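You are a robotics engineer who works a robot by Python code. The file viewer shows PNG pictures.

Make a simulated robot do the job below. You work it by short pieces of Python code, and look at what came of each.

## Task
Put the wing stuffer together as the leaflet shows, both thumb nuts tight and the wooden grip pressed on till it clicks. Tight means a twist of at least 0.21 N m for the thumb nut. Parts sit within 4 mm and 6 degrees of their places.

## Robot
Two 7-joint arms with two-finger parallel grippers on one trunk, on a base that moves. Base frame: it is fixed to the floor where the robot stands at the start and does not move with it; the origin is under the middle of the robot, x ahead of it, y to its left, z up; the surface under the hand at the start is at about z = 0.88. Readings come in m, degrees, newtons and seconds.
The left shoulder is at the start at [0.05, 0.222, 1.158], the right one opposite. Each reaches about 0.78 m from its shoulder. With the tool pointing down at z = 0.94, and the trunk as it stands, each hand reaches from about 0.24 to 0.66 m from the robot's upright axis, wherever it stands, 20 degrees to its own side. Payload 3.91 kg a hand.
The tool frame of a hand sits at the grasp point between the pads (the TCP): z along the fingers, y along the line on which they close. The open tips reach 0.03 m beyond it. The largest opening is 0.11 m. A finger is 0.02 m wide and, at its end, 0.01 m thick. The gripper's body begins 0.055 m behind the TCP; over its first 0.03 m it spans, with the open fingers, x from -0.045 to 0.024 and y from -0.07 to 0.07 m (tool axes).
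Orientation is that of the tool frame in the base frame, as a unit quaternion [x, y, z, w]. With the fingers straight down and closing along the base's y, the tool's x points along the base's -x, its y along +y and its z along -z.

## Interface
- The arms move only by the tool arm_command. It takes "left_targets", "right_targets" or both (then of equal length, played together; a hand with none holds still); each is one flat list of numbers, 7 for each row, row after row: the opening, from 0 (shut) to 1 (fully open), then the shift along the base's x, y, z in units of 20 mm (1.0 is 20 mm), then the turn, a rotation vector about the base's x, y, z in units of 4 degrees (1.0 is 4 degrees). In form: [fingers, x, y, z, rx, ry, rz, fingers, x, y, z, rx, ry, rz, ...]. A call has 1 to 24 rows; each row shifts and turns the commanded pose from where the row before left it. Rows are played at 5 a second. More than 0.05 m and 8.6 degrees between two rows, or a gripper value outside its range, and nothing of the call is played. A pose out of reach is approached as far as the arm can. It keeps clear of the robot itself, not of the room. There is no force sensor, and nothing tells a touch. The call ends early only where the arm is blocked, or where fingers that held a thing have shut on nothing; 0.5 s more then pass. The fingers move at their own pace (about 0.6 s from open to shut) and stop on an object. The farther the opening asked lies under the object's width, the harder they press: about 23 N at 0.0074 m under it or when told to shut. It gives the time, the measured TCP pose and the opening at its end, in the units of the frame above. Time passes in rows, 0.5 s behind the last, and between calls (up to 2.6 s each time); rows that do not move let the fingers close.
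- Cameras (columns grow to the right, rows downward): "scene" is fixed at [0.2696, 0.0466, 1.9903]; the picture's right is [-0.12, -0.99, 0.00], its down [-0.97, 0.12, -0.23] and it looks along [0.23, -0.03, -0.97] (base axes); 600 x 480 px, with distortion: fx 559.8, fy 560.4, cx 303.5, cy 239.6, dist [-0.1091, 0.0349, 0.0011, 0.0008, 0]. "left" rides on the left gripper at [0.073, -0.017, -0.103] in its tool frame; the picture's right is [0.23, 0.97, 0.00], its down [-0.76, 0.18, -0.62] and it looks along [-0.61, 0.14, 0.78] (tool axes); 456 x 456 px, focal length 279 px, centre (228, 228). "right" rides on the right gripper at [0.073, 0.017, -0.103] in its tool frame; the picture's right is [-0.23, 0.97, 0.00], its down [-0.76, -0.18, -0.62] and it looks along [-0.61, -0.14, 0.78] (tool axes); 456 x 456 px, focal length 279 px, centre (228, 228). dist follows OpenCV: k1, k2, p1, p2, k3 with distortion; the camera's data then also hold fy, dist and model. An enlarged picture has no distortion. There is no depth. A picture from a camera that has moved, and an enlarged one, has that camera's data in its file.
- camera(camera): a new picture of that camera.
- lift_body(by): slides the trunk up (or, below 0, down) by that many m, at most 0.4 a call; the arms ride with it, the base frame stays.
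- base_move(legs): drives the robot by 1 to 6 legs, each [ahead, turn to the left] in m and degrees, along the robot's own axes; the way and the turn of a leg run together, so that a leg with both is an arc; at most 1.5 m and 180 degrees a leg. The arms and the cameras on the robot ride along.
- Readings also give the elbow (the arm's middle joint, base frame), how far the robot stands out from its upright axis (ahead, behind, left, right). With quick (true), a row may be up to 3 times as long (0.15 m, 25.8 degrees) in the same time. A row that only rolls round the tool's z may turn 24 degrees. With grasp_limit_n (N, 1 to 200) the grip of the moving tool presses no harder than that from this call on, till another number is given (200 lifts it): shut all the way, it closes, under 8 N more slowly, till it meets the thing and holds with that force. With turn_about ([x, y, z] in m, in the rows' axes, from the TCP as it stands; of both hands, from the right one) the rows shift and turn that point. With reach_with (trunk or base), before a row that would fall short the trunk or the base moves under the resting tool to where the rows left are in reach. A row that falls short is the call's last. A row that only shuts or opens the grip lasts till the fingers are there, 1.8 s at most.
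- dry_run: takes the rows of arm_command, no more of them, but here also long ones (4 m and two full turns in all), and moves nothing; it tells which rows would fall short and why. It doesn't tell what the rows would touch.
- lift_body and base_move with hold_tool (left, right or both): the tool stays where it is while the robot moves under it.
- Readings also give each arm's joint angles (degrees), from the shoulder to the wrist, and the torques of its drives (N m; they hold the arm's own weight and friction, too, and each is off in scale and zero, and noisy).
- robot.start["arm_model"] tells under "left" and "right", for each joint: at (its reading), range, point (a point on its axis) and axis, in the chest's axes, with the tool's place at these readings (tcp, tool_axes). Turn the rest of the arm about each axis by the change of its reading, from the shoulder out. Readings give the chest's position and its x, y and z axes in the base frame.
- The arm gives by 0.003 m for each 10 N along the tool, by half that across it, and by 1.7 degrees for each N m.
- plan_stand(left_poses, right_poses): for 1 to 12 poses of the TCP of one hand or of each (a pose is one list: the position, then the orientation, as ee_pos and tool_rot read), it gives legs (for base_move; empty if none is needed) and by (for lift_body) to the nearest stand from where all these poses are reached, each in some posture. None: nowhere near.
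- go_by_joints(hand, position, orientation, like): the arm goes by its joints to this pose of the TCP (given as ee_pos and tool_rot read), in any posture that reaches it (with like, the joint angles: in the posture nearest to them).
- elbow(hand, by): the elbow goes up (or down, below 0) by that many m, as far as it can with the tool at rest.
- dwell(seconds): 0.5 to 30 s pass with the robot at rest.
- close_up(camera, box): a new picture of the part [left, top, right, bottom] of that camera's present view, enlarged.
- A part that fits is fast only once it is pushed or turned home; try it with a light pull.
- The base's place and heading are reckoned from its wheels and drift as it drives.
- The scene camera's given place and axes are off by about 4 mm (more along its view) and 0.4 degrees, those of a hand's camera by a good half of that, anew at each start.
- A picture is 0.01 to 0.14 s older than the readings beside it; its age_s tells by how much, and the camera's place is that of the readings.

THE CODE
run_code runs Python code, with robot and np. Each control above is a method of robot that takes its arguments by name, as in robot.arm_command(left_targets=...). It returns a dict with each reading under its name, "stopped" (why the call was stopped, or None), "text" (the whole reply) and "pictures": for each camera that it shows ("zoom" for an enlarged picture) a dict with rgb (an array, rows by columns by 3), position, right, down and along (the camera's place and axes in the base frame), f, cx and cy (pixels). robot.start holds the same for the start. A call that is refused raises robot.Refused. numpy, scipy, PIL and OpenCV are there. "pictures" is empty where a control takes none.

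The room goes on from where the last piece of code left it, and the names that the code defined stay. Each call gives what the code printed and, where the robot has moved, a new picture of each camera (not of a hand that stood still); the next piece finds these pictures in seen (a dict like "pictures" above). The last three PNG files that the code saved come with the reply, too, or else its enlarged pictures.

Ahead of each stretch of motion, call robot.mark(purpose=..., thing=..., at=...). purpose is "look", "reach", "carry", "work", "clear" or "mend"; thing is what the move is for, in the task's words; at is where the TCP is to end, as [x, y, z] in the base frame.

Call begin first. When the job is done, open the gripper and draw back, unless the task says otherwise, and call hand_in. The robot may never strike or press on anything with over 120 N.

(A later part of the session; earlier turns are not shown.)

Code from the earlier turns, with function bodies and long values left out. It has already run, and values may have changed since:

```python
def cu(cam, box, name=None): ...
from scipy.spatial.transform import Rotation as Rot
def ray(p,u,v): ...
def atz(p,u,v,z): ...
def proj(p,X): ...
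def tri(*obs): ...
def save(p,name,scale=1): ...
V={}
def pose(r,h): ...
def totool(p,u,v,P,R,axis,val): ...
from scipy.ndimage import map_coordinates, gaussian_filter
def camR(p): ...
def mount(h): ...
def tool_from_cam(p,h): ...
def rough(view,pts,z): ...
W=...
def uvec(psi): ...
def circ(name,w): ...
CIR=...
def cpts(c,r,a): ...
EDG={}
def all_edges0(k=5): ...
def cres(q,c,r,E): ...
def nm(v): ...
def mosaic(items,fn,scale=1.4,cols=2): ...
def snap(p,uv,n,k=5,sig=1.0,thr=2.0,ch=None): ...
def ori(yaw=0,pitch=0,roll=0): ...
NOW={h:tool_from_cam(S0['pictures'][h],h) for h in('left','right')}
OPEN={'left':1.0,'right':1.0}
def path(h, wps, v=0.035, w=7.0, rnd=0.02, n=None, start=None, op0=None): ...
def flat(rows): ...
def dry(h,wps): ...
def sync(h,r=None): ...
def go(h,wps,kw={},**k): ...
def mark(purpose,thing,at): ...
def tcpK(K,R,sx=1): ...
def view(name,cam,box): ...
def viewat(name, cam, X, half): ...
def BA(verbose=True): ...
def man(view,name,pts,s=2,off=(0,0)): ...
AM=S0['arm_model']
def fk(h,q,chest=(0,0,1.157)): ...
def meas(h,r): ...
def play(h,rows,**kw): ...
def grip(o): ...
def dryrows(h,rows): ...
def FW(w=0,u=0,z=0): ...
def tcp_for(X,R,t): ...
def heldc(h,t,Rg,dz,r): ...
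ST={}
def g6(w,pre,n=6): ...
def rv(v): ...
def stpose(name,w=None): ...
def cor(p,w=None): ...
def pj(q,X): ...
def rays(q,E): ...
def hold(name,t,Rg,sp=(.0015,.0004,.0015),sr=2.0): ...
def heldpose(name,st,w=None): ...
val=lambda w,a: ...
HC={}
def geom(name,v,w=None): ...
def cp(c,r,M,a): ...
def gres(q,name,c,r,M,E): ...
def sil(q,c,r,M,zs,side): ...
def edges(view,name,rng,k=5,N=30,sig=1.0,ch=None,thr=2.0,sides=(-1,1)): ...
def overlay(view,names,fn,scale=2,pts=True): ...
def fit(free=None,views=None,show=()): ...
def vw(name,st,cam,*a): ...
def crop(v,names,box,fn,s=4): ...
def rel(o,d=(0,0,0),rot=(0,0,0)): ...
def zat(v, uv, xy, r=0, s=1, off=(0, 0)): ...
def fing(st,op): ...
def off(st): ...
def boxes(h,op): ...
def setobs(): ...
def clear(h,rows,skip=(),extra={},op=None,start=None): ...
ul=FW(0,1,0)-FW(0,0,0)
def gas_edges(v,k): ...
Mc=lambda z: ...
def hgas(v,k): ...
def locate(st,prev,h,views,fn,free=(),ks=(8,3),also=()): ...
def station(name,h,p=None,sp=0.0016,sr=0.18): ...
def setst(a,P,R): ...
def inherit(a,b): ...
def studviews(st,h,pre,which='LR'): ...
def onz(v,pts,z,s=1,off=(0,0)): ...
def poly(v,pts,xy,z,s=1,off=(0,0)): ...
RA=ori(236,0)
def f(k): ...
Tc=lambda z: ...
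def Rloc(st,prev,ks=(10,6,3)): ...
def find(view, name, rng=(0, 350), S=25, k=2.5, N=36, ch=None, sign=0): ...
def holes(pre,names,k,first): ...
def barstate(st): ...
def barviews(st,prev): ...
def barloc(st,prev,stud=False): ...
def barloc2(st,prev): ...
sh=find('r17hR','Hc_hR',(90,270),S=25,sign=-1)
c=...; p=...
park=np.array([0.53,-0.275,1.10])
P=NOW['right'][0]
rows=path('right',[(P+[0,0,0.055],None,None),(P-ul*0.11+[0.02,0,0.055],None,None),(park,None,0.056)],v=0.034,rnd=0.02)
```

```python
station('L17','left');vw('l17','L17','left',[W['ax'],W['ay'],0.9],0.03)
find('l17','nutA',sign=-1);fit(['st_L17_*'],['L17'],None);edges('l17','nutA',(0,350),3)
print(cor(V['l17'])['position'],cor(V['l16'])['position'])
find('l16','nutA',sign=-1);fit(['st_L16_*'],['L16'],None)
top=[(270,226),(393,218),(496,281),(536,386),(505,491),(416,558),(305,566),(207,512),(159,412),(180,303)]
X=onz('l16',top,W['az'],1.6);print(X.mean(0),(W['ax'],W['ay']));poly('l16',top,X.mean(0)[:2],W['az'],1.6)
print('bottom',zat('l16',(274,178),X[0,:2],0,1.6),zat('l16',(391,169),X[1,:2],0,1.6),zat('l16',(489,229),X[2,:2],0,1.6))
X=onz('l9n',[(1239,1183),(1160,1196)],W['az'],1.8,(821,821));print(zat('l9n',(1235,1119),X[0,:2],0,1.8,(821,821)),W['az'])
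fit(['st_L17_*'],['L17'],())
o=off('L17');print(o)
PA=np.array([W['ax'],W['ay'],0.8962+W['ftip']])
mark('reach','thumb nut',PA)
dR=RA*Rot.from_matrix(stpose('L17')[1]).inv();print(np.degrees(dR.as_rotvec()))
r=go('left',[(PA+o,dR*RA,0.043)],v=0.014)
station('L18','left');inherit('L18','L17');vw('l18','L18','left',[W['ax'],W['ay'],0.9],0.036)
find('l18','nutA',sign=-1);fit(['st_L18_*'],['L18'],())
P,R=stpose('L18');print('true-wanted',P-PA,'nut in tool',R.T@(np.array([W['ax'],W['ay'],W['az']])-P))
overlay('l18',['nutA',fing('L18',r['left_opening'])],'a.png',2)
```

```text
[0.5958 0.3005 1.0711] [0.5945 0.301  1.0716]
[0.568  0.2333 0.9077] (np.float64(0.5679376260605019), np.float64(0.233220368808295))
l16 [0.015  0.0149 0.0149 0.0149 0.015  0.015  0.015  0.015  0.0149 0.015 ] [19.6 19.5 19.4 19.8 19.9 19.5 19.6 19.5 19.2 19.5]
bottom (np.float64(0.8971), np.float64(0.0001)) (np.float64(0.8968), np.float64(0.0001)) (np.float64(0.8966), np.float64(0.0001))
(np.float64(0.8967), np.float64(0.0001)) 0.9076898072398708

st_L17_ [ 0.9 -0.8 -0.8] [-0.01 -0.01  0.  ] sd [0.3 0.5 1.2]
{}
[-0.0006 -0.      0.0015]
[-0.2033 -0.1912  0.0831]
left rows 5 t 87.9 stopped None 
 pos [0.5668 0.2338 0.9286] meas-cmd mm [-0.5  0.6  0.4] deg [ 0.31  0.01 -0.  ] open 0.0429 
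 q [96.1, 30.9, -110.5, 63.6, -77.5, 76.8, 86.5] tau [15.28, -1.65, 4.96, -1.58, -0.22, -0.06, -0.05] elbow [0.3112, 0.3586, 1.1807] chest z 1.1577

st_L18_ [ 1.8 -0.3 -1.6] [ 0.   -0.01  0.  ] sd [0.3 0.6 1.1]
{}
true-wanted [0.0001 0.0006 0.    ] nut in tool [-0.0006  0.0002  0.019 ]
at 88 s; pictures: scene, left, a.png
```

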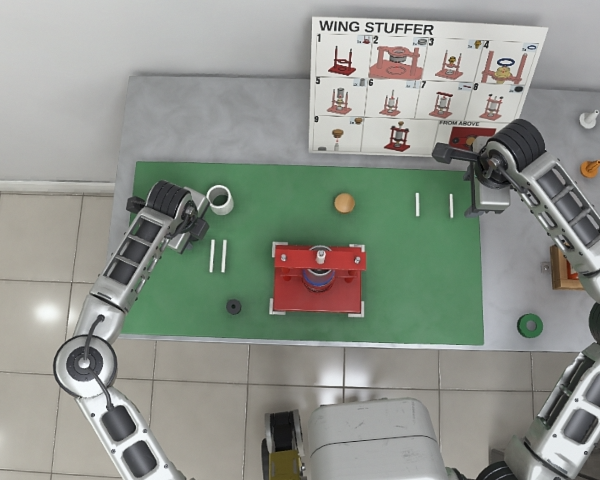

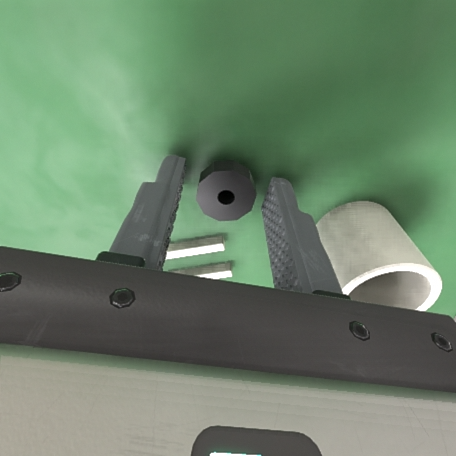

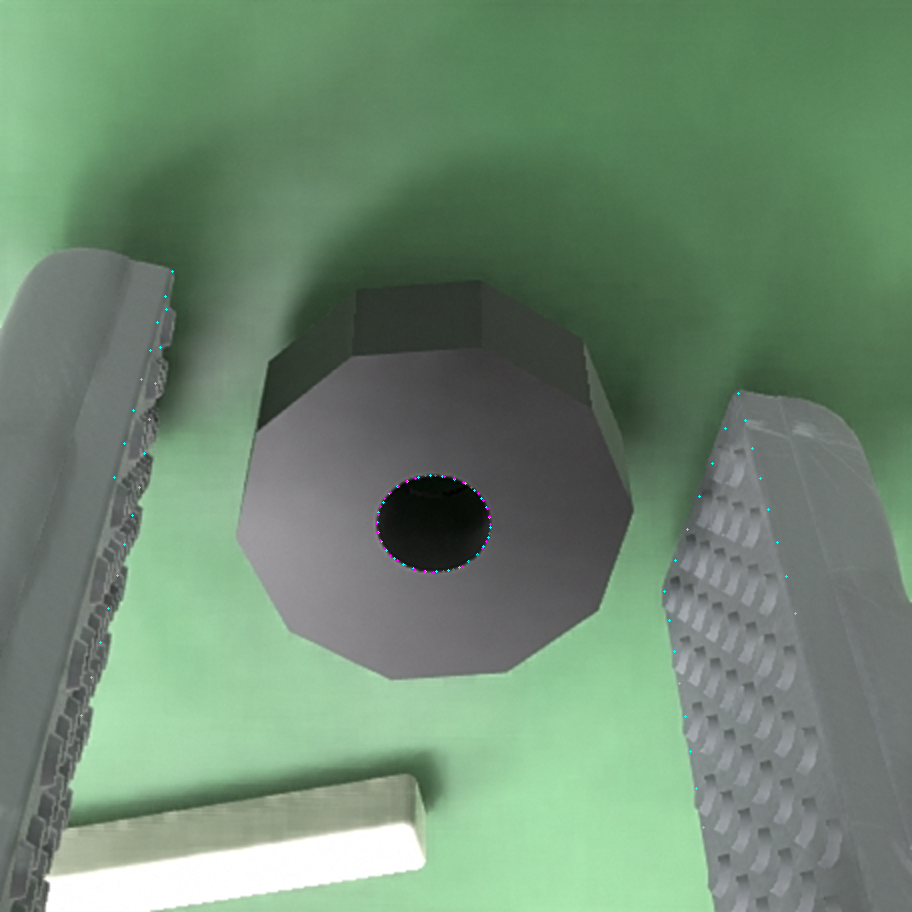

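```python
_geom,_gres,_cp=geom,gres,cp
PG={}
def geom(name,v,w=None):
    w=w or W
    if name[0]=='#':
        if name in PG: a,z,t=PG[name];return np.array([w[a+'x'],w[a+'y'],w[z]]),0.015,rv([0,0,w[t]])
        return _geom(name[1:],v,w)
    return _geom(name,v,w)
NA=np.radians(np.arange(10)*36+18);NN=np.c_[np.cos(NA),np.sin(NA)]
def gres(q,name,c,r,M,E):
    if name[0]!='#': return _gres(q,name,c,r,M,E)
    o=q['position'];D=rays(q,E);n=M[:,2];X=(o+D*(((c-o)@n)/(D@n))[:,None]-c)@M
    return ((X[:,:2]@NN.T).max(1)-r*np.cos(np.pi/10))*q['f']/((c-o)@q['along'])
def pedges(view,name,k=4,skip=None,thr=1.0):
    p=V[view];q=cor(p);c,r,M=geom(name,view);U=[];Nn=[];Rt=stpose(p['st'])[1]
    for i in range(10):
        if skip and abs((M@np.r_[NN[i],0])@Rt[:,1])>skip: continue
        A,B=pj(q,cp(c,r,M,np.radians([36*i,36*i+36])));t=(B-A)/np.linalg.norm(B-A)
        for s in(.2,.4,.6,.8): U.append(A+(B-A)*s);Nn.append([t[1],-t[0]])
    EDG[(view,name)]=snap(p,np.array(U),np.array(Nn),k,1.0,thr)
W.update(at=np.radians(19.55),et=np.radians(21.5));PG.update({'#A':('a','az','at'),'#B':('e','az','et')})
pedges('l16','#A');pedges('l18','#A',5);fit(['st_L18_*'],['L18'],())
P,R=stpose('L18');A0=np.array([W['ax'],W['ay'],W['az']]);nut_t=R.T@(A0-P);print(nut_t)
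r=play('left',grip(0.018))
assert 0.026<r['left_opening']<0.030
RA2=ori(262,0);oA=-RA2.apply(nut_t*[1,0,1])+[0,0,0.016]
mark('carry','thumb nut',FW(0,-.06,1.108)+oA)
rows=path('left',[(NOW['left'][0]+[-0.004,0.002,0.065],None,None),(FW(0.062,0.02,1.132)+oA,ori(256),None),(FW(0.02,-0.055,1.132)+oA,RA2,None),(FW(0,-.06,1.13)+oA,None,None),(FW(0,-.06,1.119)+oA,None,None)],v=0.03,rnd=0.025)
clear('left',rows,skip=['nutA'],extra={'nut':([-.015,-.015,.019],[.015,.015,.035])},op=0.029);dryrows('left',rows)
```

```text
st_L18_ [ 1.8 -0.5 -2. ] [-0.01  0.   -0.01] sd [0.1 0.2 0.4]
{}
[-0.0003  0.0002  0.0186]
left rows 1 t 88.5 stopped None 
 pos [0.5677 0.2343 0.928 ] meas-cmd mm [ 0.4  1.1 -0.2] deg [-0.19  0.1  -0.1 ] open 0.029 
 q [96.0, 31.0, -110.3, 63.5, -77.2, 76.7, 86.1] tau [15.69, -0.8, 4.77, -1.28, -0.14, 0.02, 0.04] elbow [0.3142, 0.3594, 1.1794] chest z 1.1577
clearance mm: {'postL': (34, 'f-', 10), 'postR': (39, 'nut', 17), 'studL': (32, 'f-', 11), 'studR': (10, 'nut', 17), 'holder': (31, 'f+', 0), 'rod': (8, 'f-', 14)}
dry: every row is in reach
at 89 s; pictures: scene, left
```

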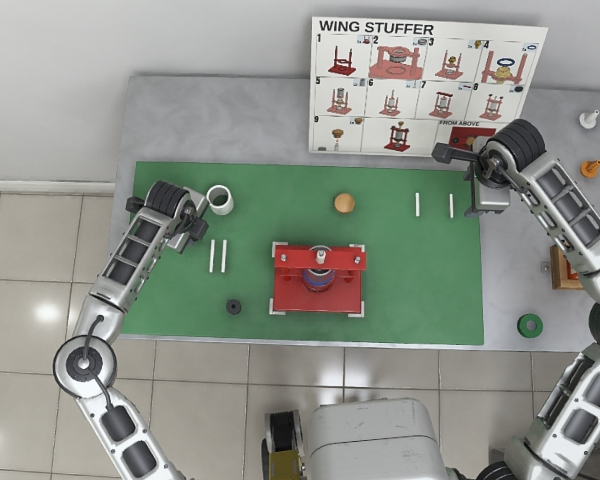

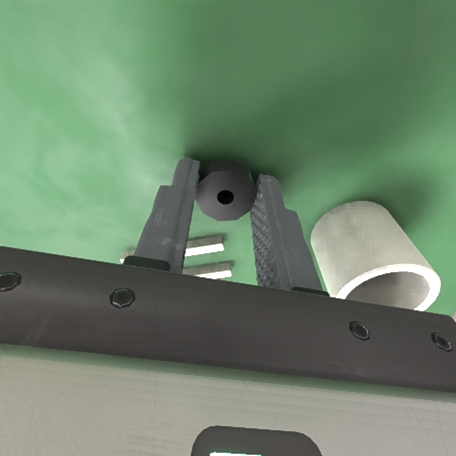

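```python
rows=path('left',[(NOW['left'][0]+[-0.004,0.002,0.065],None,None),(FW(0.068,0.02,1.135)+oA,ori(256),None),(FW(0.045,-0.058,1.135)+oA,RA2,None),(FW(0,-.06,1.13)+oA,None,None),(FW(0,-.06,1.119)+oA,None,None)],v=0.03,rnd=0.025)
clear('left',rows,skip=['nutA'],extra={'nut':([-.015,-.015,.019],[.015,.015,.035])},op=0.029)
r=play('left',rows);print([l for l in r['text'].split('\n') if 'allow' in l])
station('L19','left');hold('nA',nut_t*[1,0,1],ori(0),sp=(.001,.0005,.001),sr=1.0)
HC.update(HnA_h=('nA',0.,'ar'),HnA_p=('nA',0.,0.015),HnA_q=('nA',-0.011,0.015))
vw('l19','L19','left',[165,110,295,240]);vw('l19w','L19','left',[40,0,420,380]);vw('l19q','L19','left',[W['qx'],W['qy'],1.14],0.02);vw('sl19','L19','scene',FW(0,-.04,1.12),0.06)
mosaic([('l19',['HnA_h','HnA_p','U_R','studR']),('l19w',['knob','T_o','U_0']),('l19q',['Q_t','Q_s']),('sl19',['HnA_q','U_R'])],'a.png',1.6)
```

```text
clearance mm: {'postL': (39, 'f-', 10), 'postR': (39, 'nut', 18), 'studL': (36, 'f-', 11), 'studR': (10, 'nut', 18), 'holder': (31, 'f+', 0), 'rod': (23, 'f-', 14)}
left rows 19 t 92.8 stopped None 
 pos [ 0.4377 -0.0593  1.1535] meas-cmd mm [ 0.2  1.5 -0.1] deg [ 0.    0.15 -0.05] open 0.029 
 q [120.9, -1.5, -98.5, 65.4, -58.1, 95.0, 148.0] tau [13.49, 1.77, 4.55, -2.73, -0.12, 0.11, 0.04] elbow [0.3053, 0.1933, 1.3082] chest z 1.158
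["left joints allow a turn about the tool's z of: [320.0, -50.0]"]
at 93 s; pictures: scene, left, a.png
```

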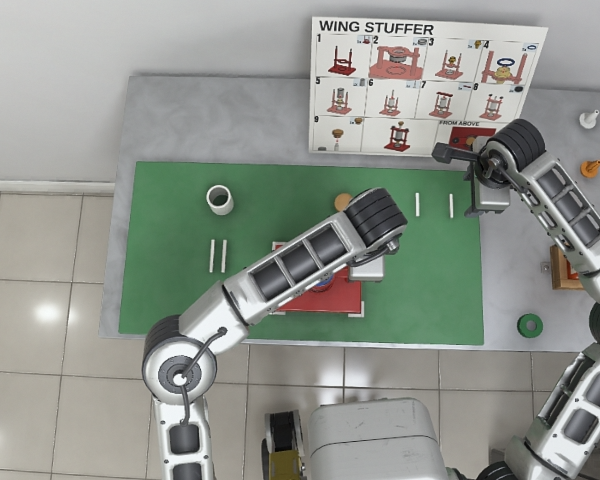

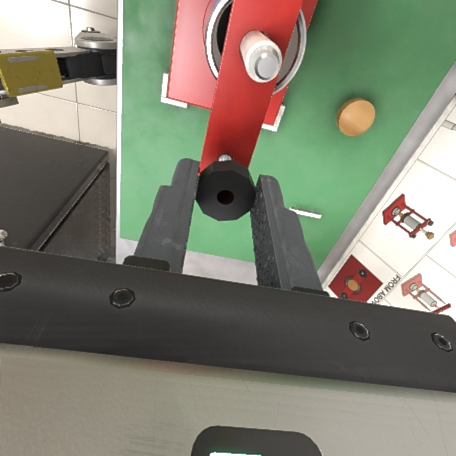

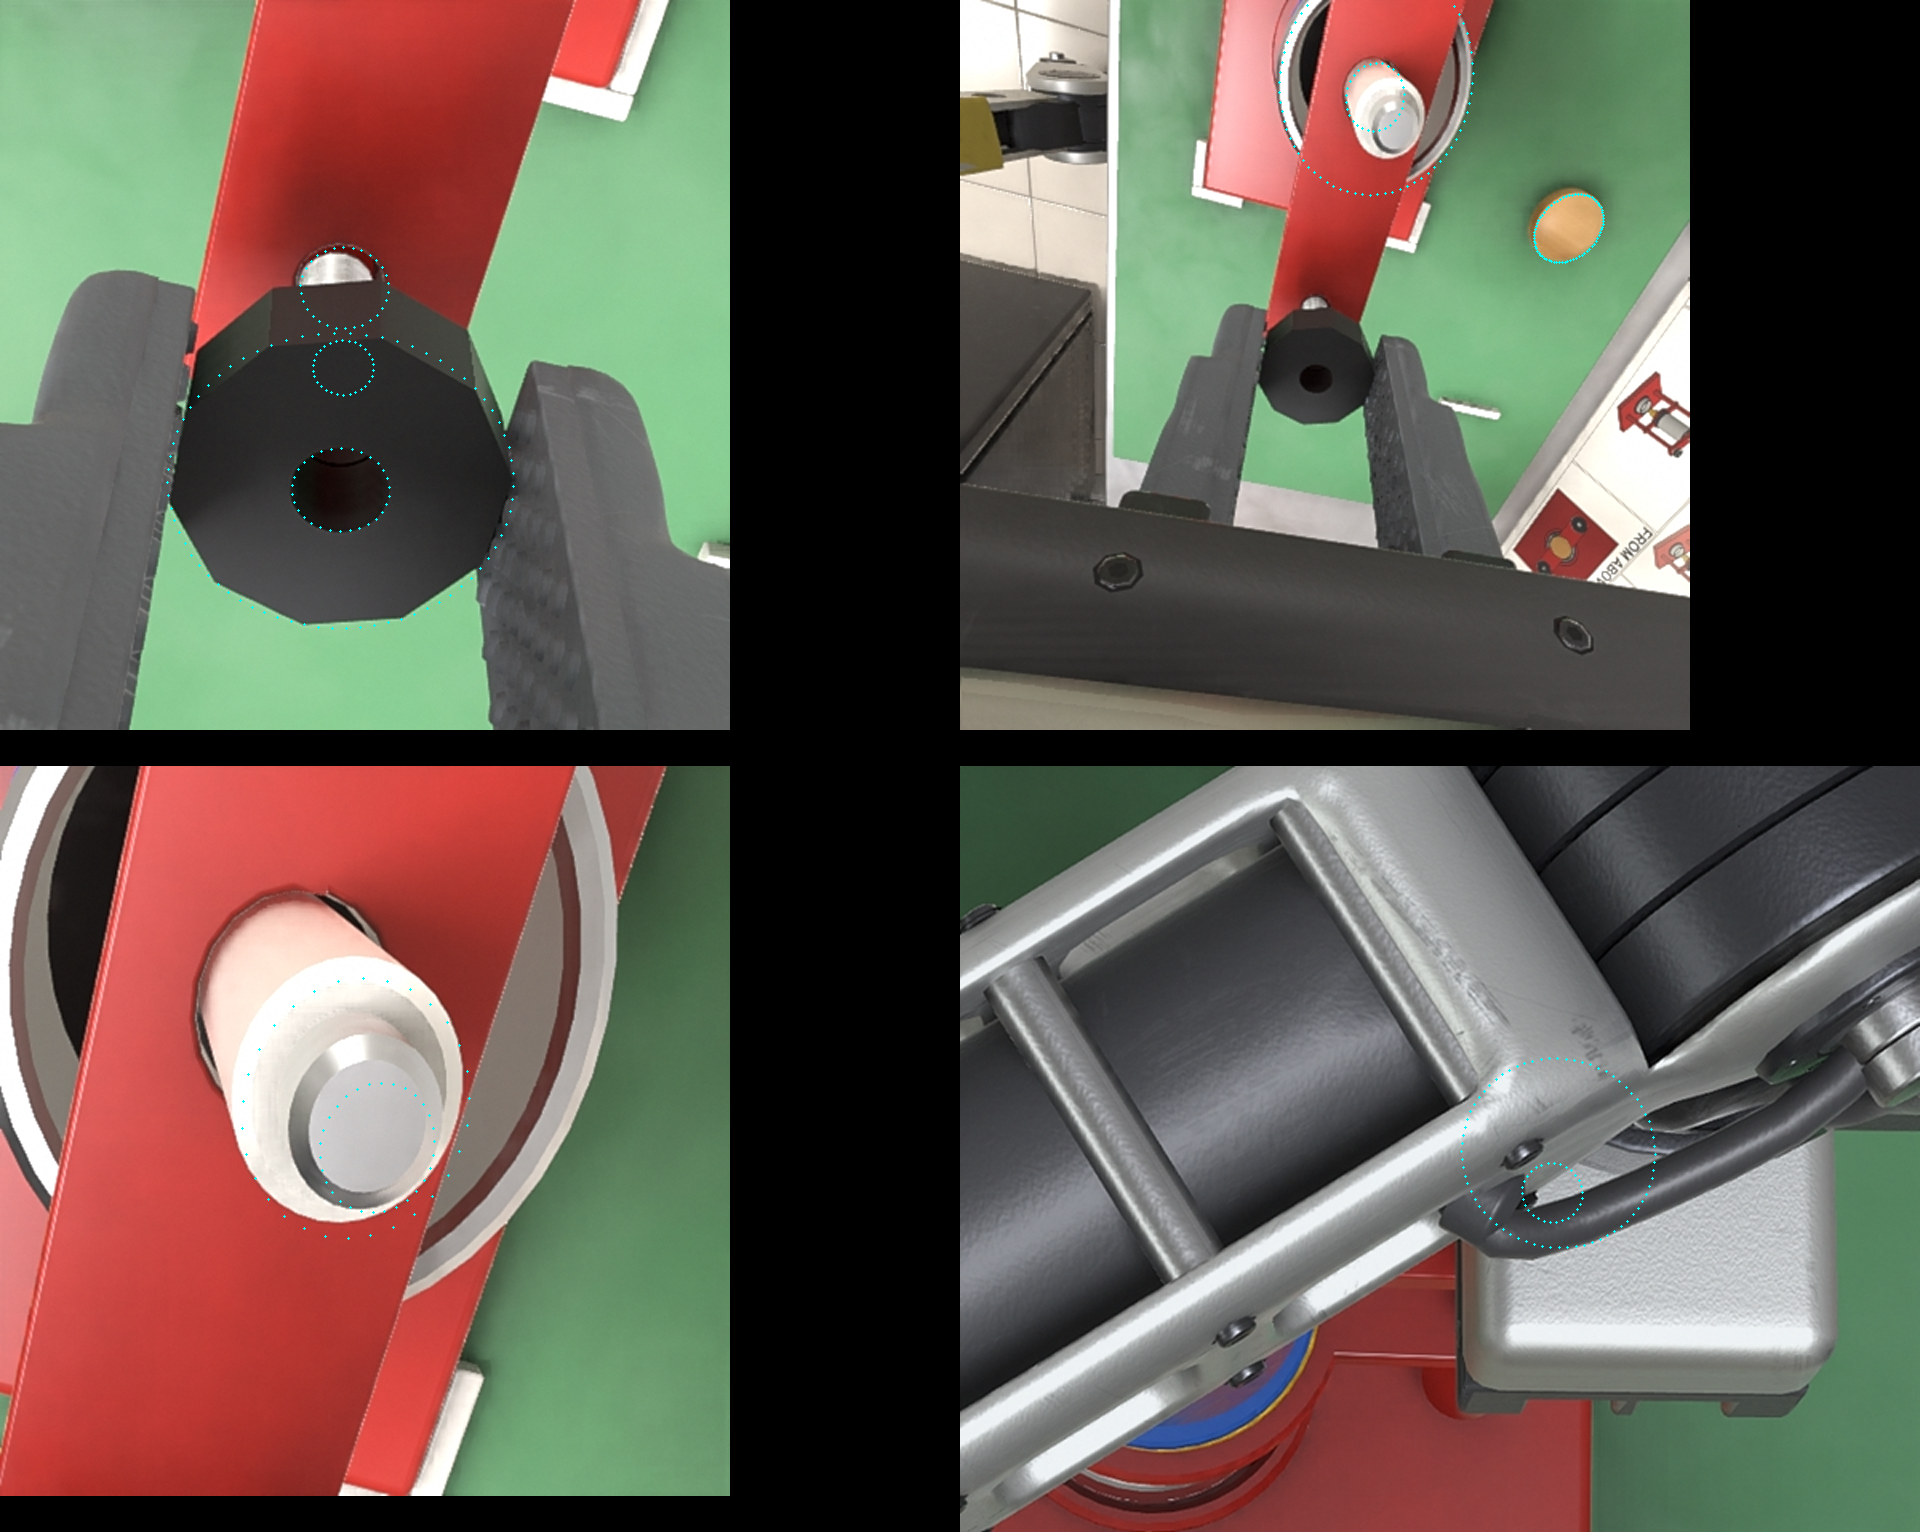

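```python
for kk in [k for k in EDG if k[1] in('T_o','T_i','Q_t','Q_s')]: EDG.pop(kk)
W['uz']=1.0905;W['rstud']=0.004;CIR['SR']=('fR','zt','rstud');CIR['SL']=('fL','zt','rstud')
edges('s19','Q_t',(0,350),2.5);edges('s19','Q_s',(60,300),3);edges('s19','T_o',[(-40,40),(140,220)],3);edges('s19','studL',(0,350),2.5);edges('s19','studR',(0,350),2.5)
fit(['qx','qy','tx','ty'],['s19'],['qx','qy','tx','ty'])
vw('l19k','L19','left',[W['kx'],W['ky'],W['kz']],0.05);vw('l19t','L19','left',[195,0,315,120]);vw('l19s','L19','left',[186,120,264,198])
find('l19q','Q_t',S=20);find('l19q','Q_s',S=20,sign=1);find('l19k','knob',sign=1)
man('l19','|SR',[(300,283),(373,277)],1.6)
edges('l19','HnA_h',(0,350),3,thr=0.5);pedges('l19','#HnA_p',3,skip=0.9)
fit(['st_L19_*','h_nA*'],['L19'],None)
edges('l19t','T_o',(0,355),3,60,thr=8);edges('l19q','Q_t',(0,350),3);edges('l19q','Q_s',(0,350),3);edges('l19k','knob',(0,350),3)
fit(['st_L19_*','h_nA*'],['L19'],())
def nutstate(n,st,u):
    c,M=heldpose(n,st);b=c-M[:,2]*0.016;print('nut bottom',b,'off mm',((b-FW(0,u))[:2]*1e3).round(2),'axis',M[:,2]);return b
b=nutstate('nA','L19',-.06)
mosaic([nm('l19'),nm('l19q'),nm('l19t'),('l19s',['U_R','|SR'])],'a.png',1.5)
```

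```text
tx=0.4478(0.1) ty=-0.0016(0.1) qx=0.4468(0.1) qy=-0.0017(0.1)
{}

h_nA [-0.3 -0.1 18.6] [-0.29  0.03  0.08] sd [0.3 0.1 0.5]
st_L19_ [ 0.9 -1.1 -1.3] [0.06 0.03 0.01] sd [0.1 0.  0.2]
{}
nut bottom [ 0.4379 -0.06    1.1177] off mm [0.47 1.18] axis [ 0.0081 -0.0022  1.    ]
at 93 s; pictures: a.png
```

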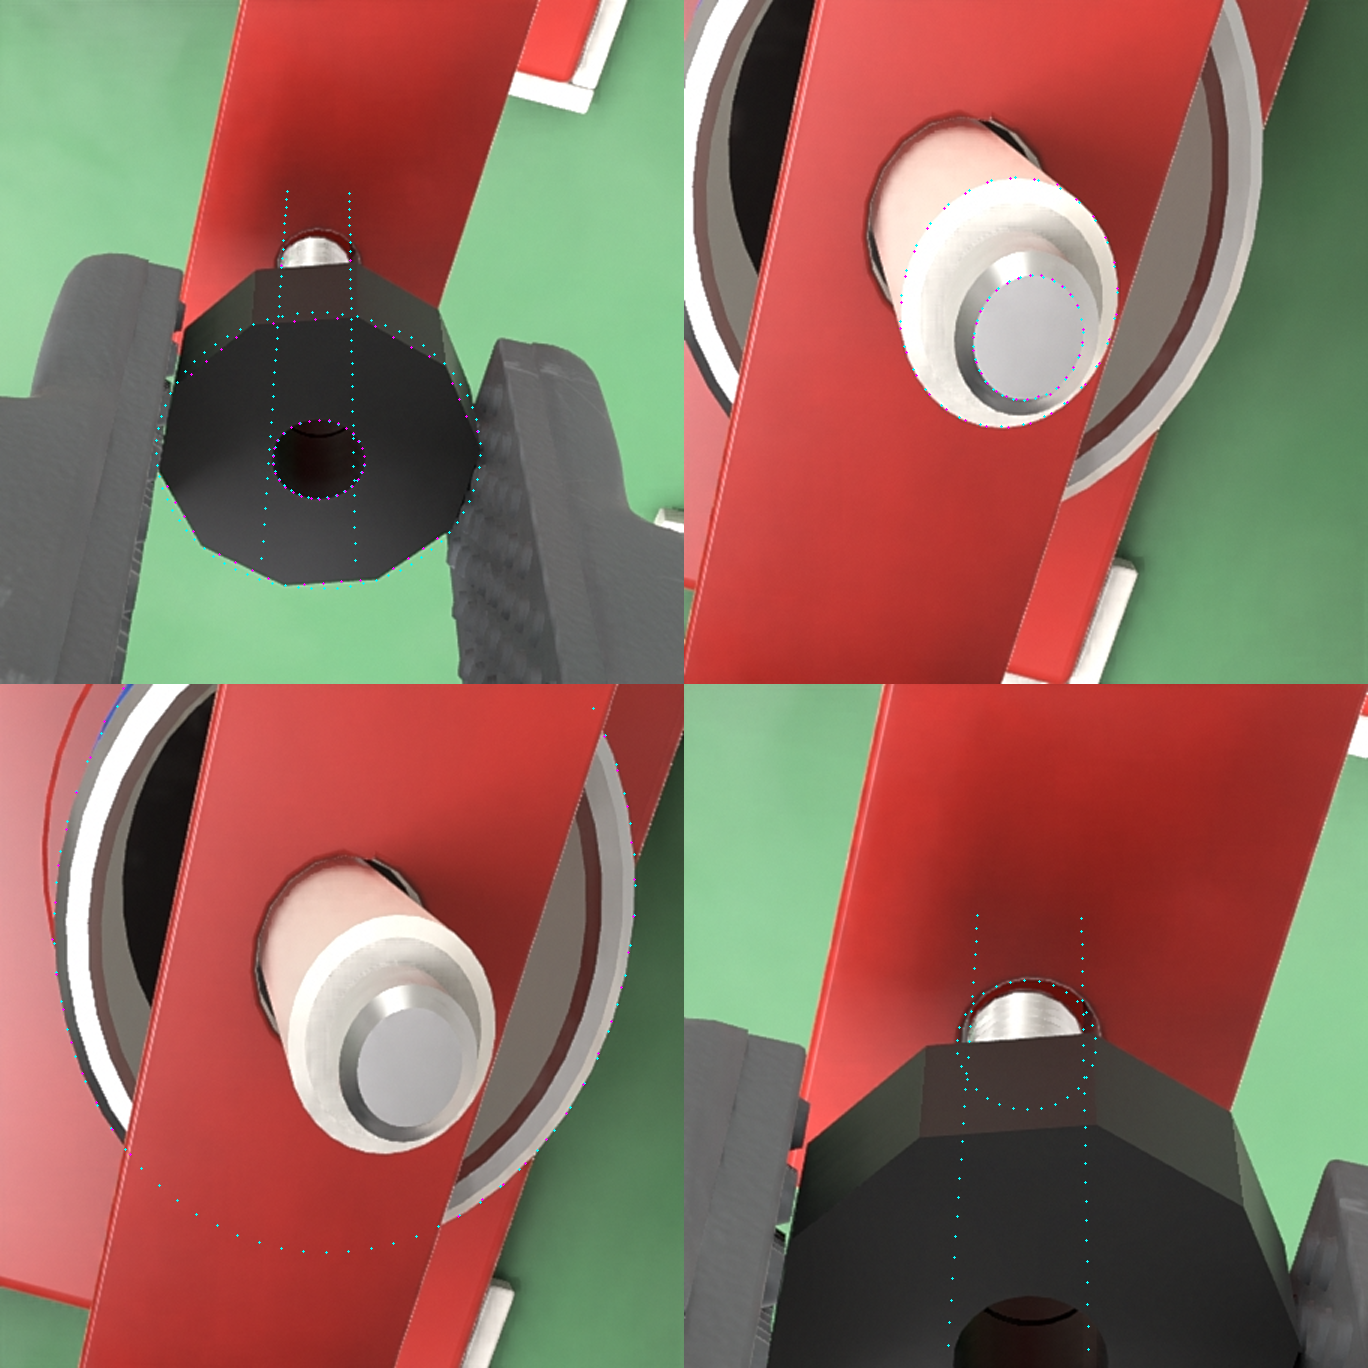

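```python
def jac(h,q):
    m=AM[h];R=Rot.identity();t=np.zeros(3);A=[];Pn=[]
    for a,p,q0,qq in zip(m['axis'],m['point'],m['at'],q):
        a=np.array(a)/np.linalg.norm(a);p=np.array(p);A.append(R.apply(a));Pn.append(R.apply(p)+t);r=Rot.from_rotvec(a*np.radians(qq-q0));t=t+R.apply(p-r.apply(p));R=R*r
    T=R.apply(m['tcp'])+t;return np.array([np.r_[np.cross(a,T-p),a] for a,p in zip(A,Pn)])
def force(h,r,r0):
    J=jac(h,r[h+'_joint angles']);dt=np.array(r[h+'_joint torques'])-r0[h+'_joint torques'];w=1/np.array([.5,.5,.3,.3,.12,.12,.05])
    return -np.linalg.lstsq(J[:,:3]*w[:,None],dt*w,rcond=None)[0].round(1)
def vis(st,X):
    h=ST[st][0];q=cor(dict(cam=h,st=st,f=279,cx=227.5,cy=227.5));u,v=pj(q,X)[0]
    if not(12<u<444 and 12<v<250) or (np.array(X)-q['position'])@q['along']<0.02: return False
    P,R=stpose(st);T=(q['position']+np.linspace(0,1,200)[:,None]*(np.array(X)-q['position'])-P)@R
    return not np.any((np.abs(T[:,0])<.014)&(np.abs(T[:,1])<OPEN[h]*.055+.022)&(T[:,2]<.034)&(T[:,2]>-.055))
MARKS={'q':('Q_t',0.02),'k':('knob',0.05),'n':('nutB',0.045),'L':('studL',0.02)}
def autoloc(st,prev,h='left',show=True,marks=None):
    station(st,h);inherit(st,prev);p=st.lower();used=[]
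    for s,(n,hw) in MARKS.items():
        if marks and s not in marks: continue
        c=circ(n,W)[0]
        if vis(st,c):
            vw(p+s,st,h,c-[0,0,0.004*(s=='q')],hw);used.append(s)
            if s=='q':
                sh=find(p+s,'Q_s',(70,290),S=30,sign=1)
            else: find(p+s,n,S=30,sign={'k':1,'n':-1,'L':0}[s])
    fit(['st_%s_*'%st],[st],None)
    if 'q' in used: find(p+'q','Q_t',S=5);edges(p+'q','|Q_s',(-0.035,-0.004),4,16,thr=6)
    vw(p+'t',st,h,Tc(1.08),0.036);edges(p+'t','T_o',(0,355),4,60,thr=8);fit(['st_%s_*'%st],[st],None);edges(p+'t','T_o',(0,355),2.5,60,thr=8)
    fit(['st_%s_*'%st],[st],())
    vw(p,st,h,[165,110,295,240])
    if show: mosaic([(p,show if isinstance(show,list) else [])]+[nm(p+s) for s in (used+['t'])[:3]],'a.png',1.05,4)
d=FW(0,-.06,1.1105)-b
r=play('left',[rel(0.018,[d[0]*.8,d[1]*.8,d[2]*.55]),rel(0.018,[0,0,d[2]*.45])]);rfree=r
autoloc('L20','L19',show=['HnA_h']);b=nutstate('nA','L20',-.06)
```

```text
left rows 2 t 93.5 stopped None 
 pos [ 0.4385 -0.0606  1.1464] meas-cmd mm [ 1.4  1.1 -0. ] deg [ 0.05  0.17 -0.13] open 0.029 
 q [120.3, -1.5, -98.9, 66.2, -58.4, 94.1, 148.4] tau [13.06, 2.88, 4.43, -2.66, -0.21, -0.02, 0.08] elbow [0.31, 0.196, 1.3067] chest z 1.158

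st_L20_ [-0.4 -1.5  0.8] [ 0.06  0.04 -0.06] sd [0.1 0.  0.2]
{}
nut bottom [ 0.438  -0.0616  1.1122] off mm [ 0.52 -0.47] axis [ 0.0088 -0.0038  1.    ]
at 94 s; pictures: scene, left, a.png
```

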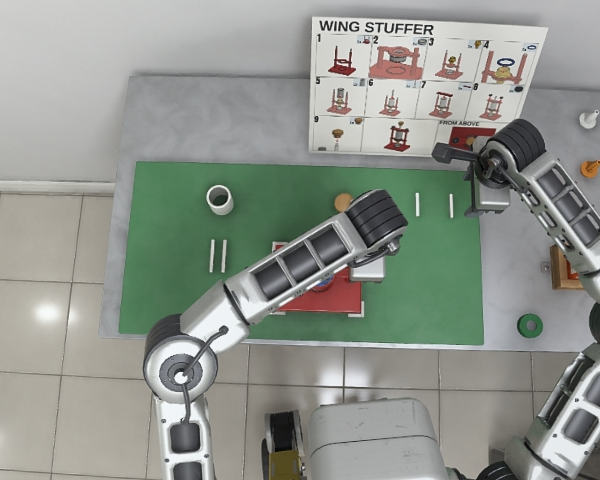

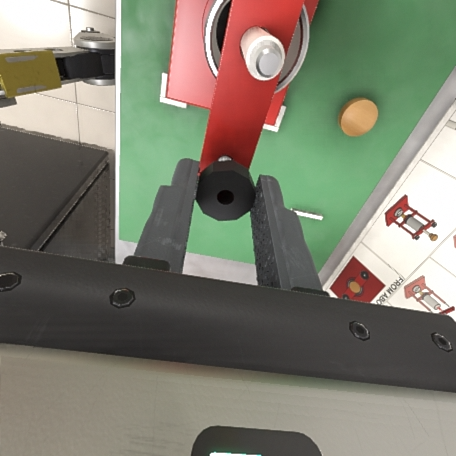

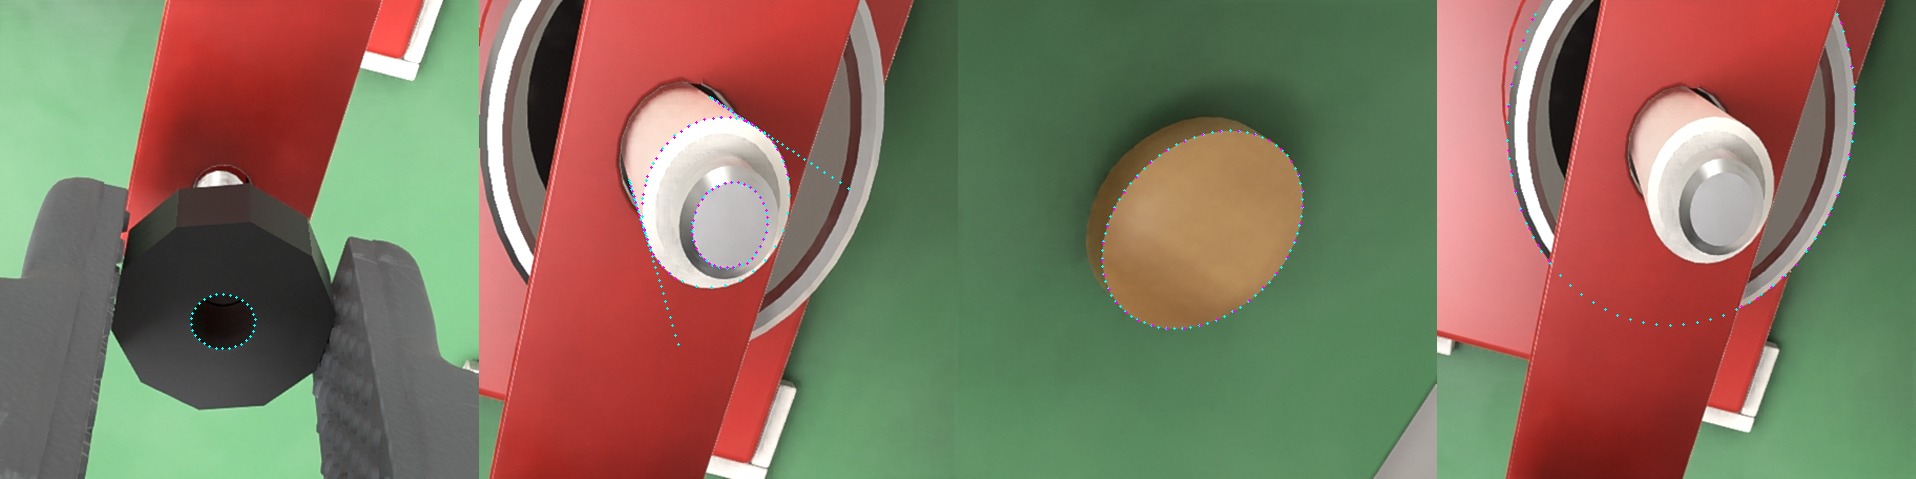

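```python
r=play('left',[rel(0.018,[-0.0004,0.0003,-0.003]),rel(0.018,[0,0,-0.0032])]);print('F',force('left',r,rfree))
autoloc('L21','L20',show=['HnA_h']);b=nutstate('nA','L21',-.06)
```

```text
left rows 2 t 94.3 stopped None 
 pos [ 0.4371 -0.0611  1.1395] meas-cmd mm [ 0.4  0.3 -0.7] deg [ 0.03  0.08 -0.1 ] open 0.029 
 q [119.9, -1.3, -99.2, 67.0, -58.7, 93.3, 148.7] tau [12.75, 2.61, 4.6, -2.9, -0.2, 0.01, 0.06] elbow [0.3116, 0.1986, 1.3] chest z 1.158
F [ 0.   0.1 -0.1]

st_L21_ [ 1.7  0.1 -1. ] [ 0.05  0.02 -0.03] sd [0.1 0.  0.2]
{}
nut bottom [ 0.4377 -0.0613  1.1053] off mm [ 0.29 -0.19] axis [ 0.0075 -0.003   1.    ]
at 94 s; pictures: scene, left, a.png
```

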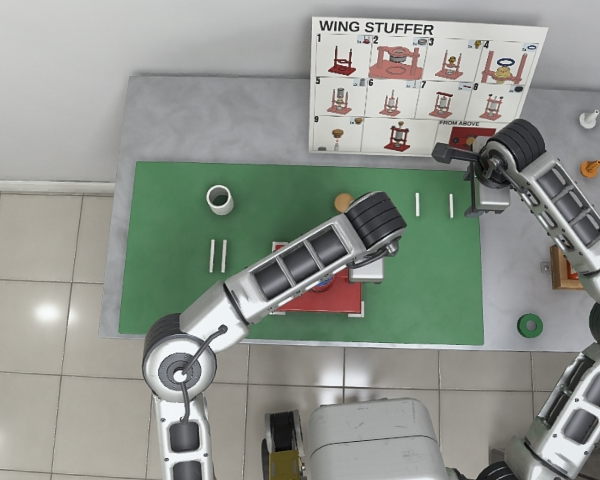

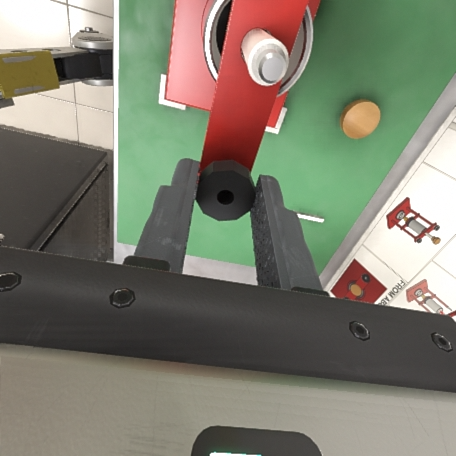

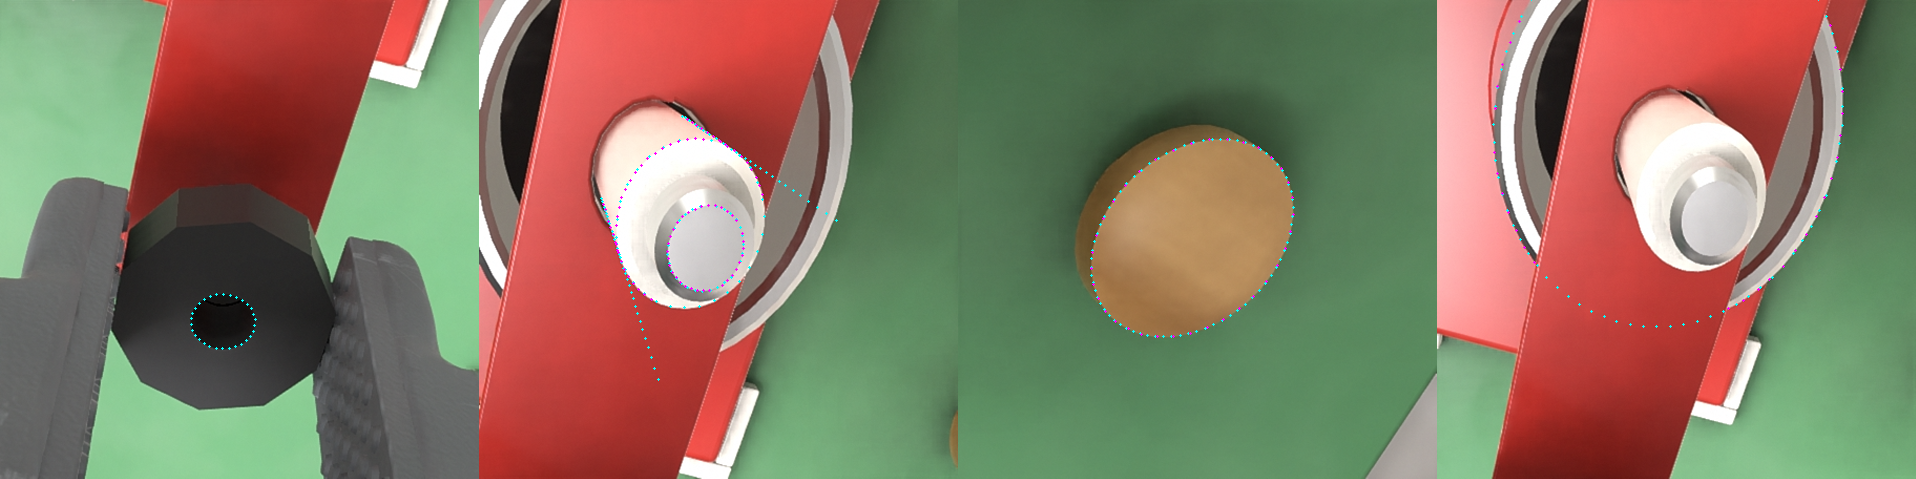

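```python
n=21
for i in range(5):
    r=play('left',[rel(0.018,[0,0,-0.003])]);F=force('left',r,rfree);print('F',F)
    if F[2]>2.5: break
autoloc('L22','L21',show=['HnA_h']);b=nutstate('nA','L22',-.06)
```

```text
left rows 1 t 94.8 stopped None 
 pos [ 0.4372 -0.0603  1.1367] meas-cmd mm [ 0.5  1.2 -0.5] deg [ 0.03  0.08 -0.2 ] open 0.029 
 q [119.6, -1.2, -99.3, 67.4, -58.9, 93.0, 148.9] tau [13.35, 2.71, 4.37, -2.6, -0.2, 0.03, 0.0] elbow [0.3103, 0.1953, 1.3058] chest z 1.158
F [ 0.2 -0.2 -0.1]
left rows 1 t 95.3 stopped None 
 pos [ 0.4372 -0.0603  1.1343] meas-cmd mm [0.5 1.1 0. ] deg [ 0.06  0.08 -0.18] open 0.029 
 q [119.5, -1.1, -99.5, 67.7, -59.0, 92.7, 149.0] tau [13.09, 2.96, 4.71, -2.41, -0.2, -0.02, -0.01] elbow [0.3119, 0.1987, 1.3006] chest z 1.158
F [ 0.3  0.1 -0.3]
left rows 1 t 95.8 stopped None 
 pos [ 0.437  -0.06    1.1315] meas-cmd mm [0.3 1.5 0.2] deg [ 0.14  0.16 -0.18] open 0.029 
 q [119.2, -1.0, -99.6, 68.2, -59.2, 92.3, 149.2] tau [13.97, 3.06, 4.67, -3.19, -0.3, -0.13, -0.02] elbow [0.3101, 0.1978, 1.3001] chest z 1.158
F [-0.8  0.3 -1.8]
left rows 1 t 96.2 stopped None 
 pos [ 0.437  -0.06    1.1315] meas-cmd mm [0.3 1.5 3.2] deg [ 0.07  0.1  -0.17] open 0.029 
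 q [119.2, -0.9, -99.6, 68.3, -59.3, 92.2, 149.3] tau [10.43, 1.37, 2.83, -2.02, -0.22, -0.05, -0.02] elbow [0.3095, 0.1978, 1.2994] chest z 1.1581
F [-0.2  0.3  6.7]

st_L22_ [ 0.7 -0.9 -0.1] [-0.01 -0.06  0.01] sd [0.1 0.  0.2]
{}
nut bottom [ 0.4372 -0.0609  1.096 ] off mm [-0.22  0.23] axis [ 0.007  -0.0032  1.    ]
at 96 s; pictures: scene, left, a.png
```

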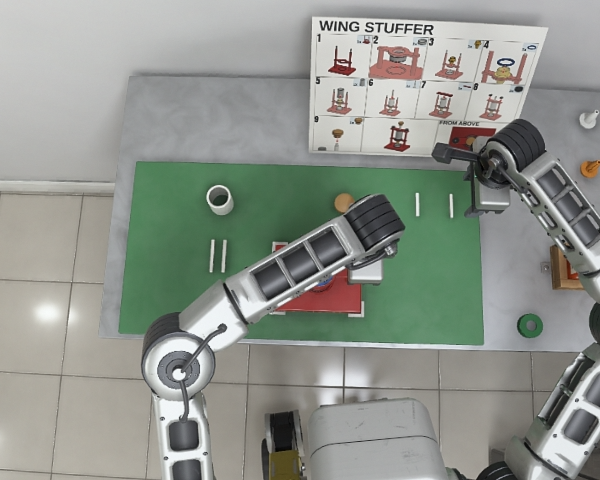

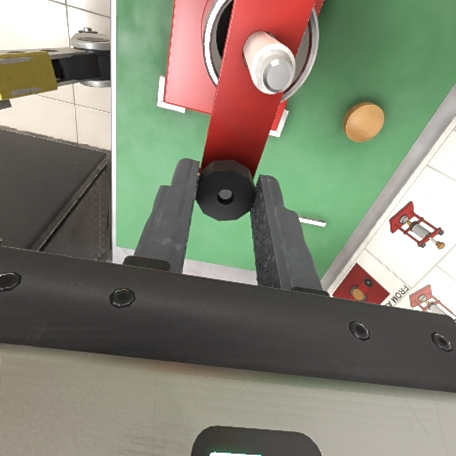

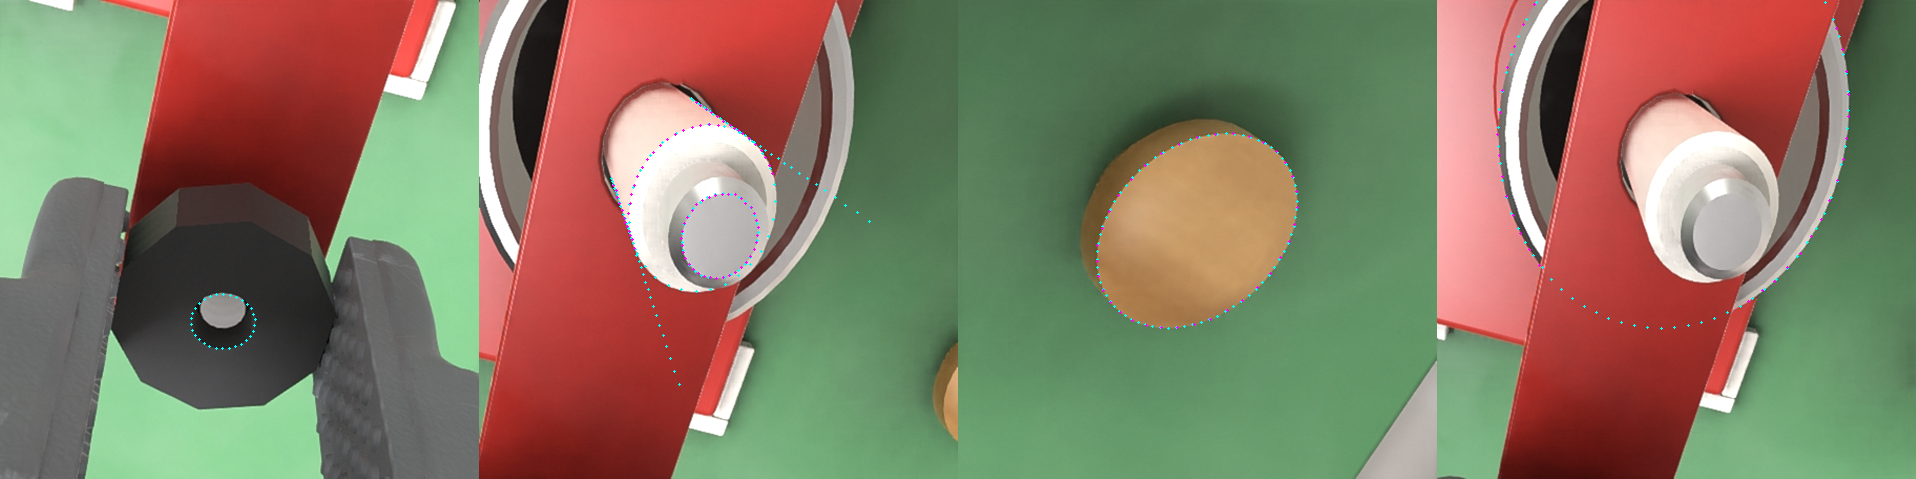

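```python
mark('work','thumb nut',NOW['left'][0])
def roll(h,o,degs):
    z=NOW[h][1].apply([0,0,1]);return [rel(o,(0,0,0),z*a) for a in degs]
W.update(zz=0.004,sx=0.,sy=0.)
def studdepth(name,n,st):
    # stud tip against the held nut's top, along the nut's axis (mm, + = sticks out)
    vw(name,st,'left',[186,157,264,235]);p=V[name];q=cor(p);c,M=heldpose(n,st)
    g=gaussian_filter(p['rgb'].astype(float).mean(2),1.5);best=None;a=np.radians(np.arange(0,360,10));gy,gx=np.gradient(g)
    for dz in np.arange(-0.006,0.004,0.00005):
        uv=pj(q,cp(c+M[:,2]*dz,W['rt'],M,a));ce=pj(q,c+M[:,2]*dz);nn=ce-uv;nn/=np.linalg.norm(nn,axis=1)[:,None]
        s=(map_coordinates(gx,uv.T[::-1],order=1)*nn[:,0]+map_coordinates(gy,uv.T[::-1],order=1)*nn[:,1]).sum()
        if best is None or s>best[0]: best=(s,dz)
    print('stud tip vs nut top mm',round(best[1]*1e3,2));return p
p0=studdepth('d0','nA','L22')
r=play('left',roll('left',0.018,[12,22,22,22,22]));print('F',force('left',r,rfree))
p1=studdepth('d1','nA','L22')
save(np.hstack([p0['rgb'],p1['rgb']]),'a.png')
```

```text
stud tip vs nut top mm -3.3
left rows 5 t 97.7 stopped None 
 pos [ 0.4377 -0.061   1.1309] meas-cmd mm [0.9 0.4 2.7] deg [-0.04 -0.14 -0.11] open 0.029 
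 q [112.0, -0.4, -88.9, 68.3, -69.8, 98.7, 52.6] tau [11.24, 1.93, 3.36, -1.01, -0.4, 0.32, -0.04] elbow [0.327, 0.2003, 1.269] chest z 1.158
F [ 1.1 -1.2  5.1]
stud tip vs nut top mm -2.9
at 98 s; pictures: scene, left, a.png
```

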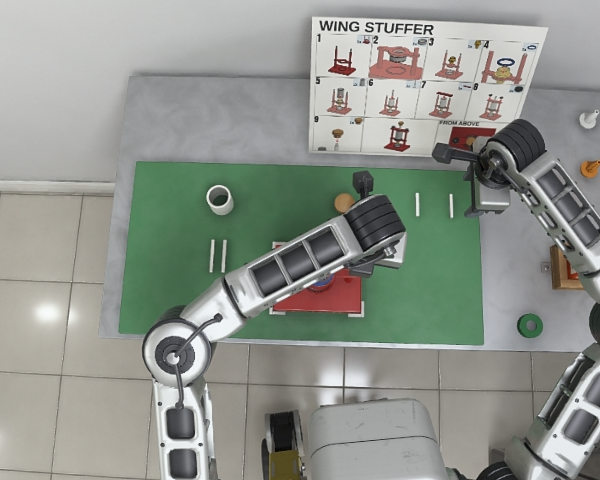

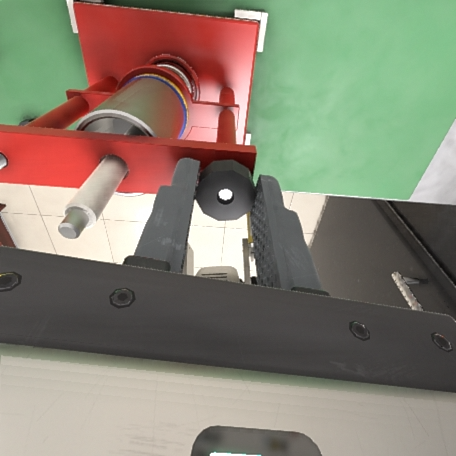

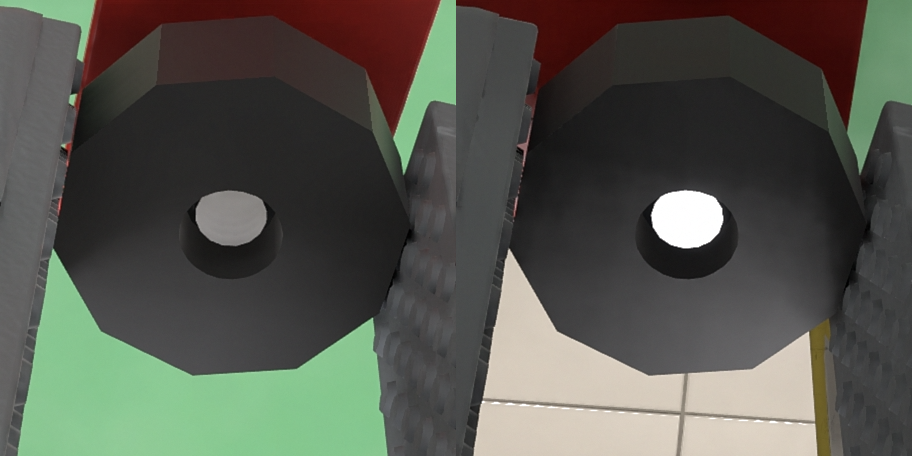

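```python
r=play('left',roll('left',0.018,[22]*5));print('F',force('left',r,rfree));p0=studdepth('d2','nA','L22')
if abs(r['left_joint torques'][6])<0.2:
    r=play('left',roll('left',0.018,[22,22,22,22,14]));print('F',force('left',r,rfree));p1=studdepth('d3','nA','L22')
print([l for l in r['text'].split('\n') if 'allow' in l])
save(np.hstack([p0['rgb'],p1['rgb']]),'a.png')
```

```text
left rows 5 t 99.1 stopped None 
 pos [ 0.4367 -0.061   1.1307] meas-cmd mm [-0.   0.4  2.4] deg [-0.25 -0.09  0.18] open 0.029 
 q [106.5, -0.8, -80.7, 68.6, -77.4, 103.9, -55.5] tau [12.07, 1.79, 4.11, -1.18, -0.62, 0.14, -0.05] elbow [0.3336, 0.1986, 1.2467] chest z 1.1583
F [ 0.1 -0.3  2.5]
stud tip vs nut top mm -2.55
left rows 5 t 100.4 stopped None 
 pos [ 0.437  -0.0603  1.1301] meas-cmd mm [0.2 1.2 1.9] deg [-0.    0.23  0.22] open 0.029 
 q [107.3, -0.8, -81.9, 68.3, -76.2, 103.4, -157.7] tau [11.96, 1.54, 4.29, -0.78, -0.47, -0.21, -0.09] elbow [0.3346, 0.1995, 1.2488] chest z 1.1578
F [0.4 1.5 2.9]
stud tip vs nut top mm -2.25
["left joints allow a turn about the tool's z of: [10.0, -360.0]"]
at 100 s; pictures: scene, left, a.png
```

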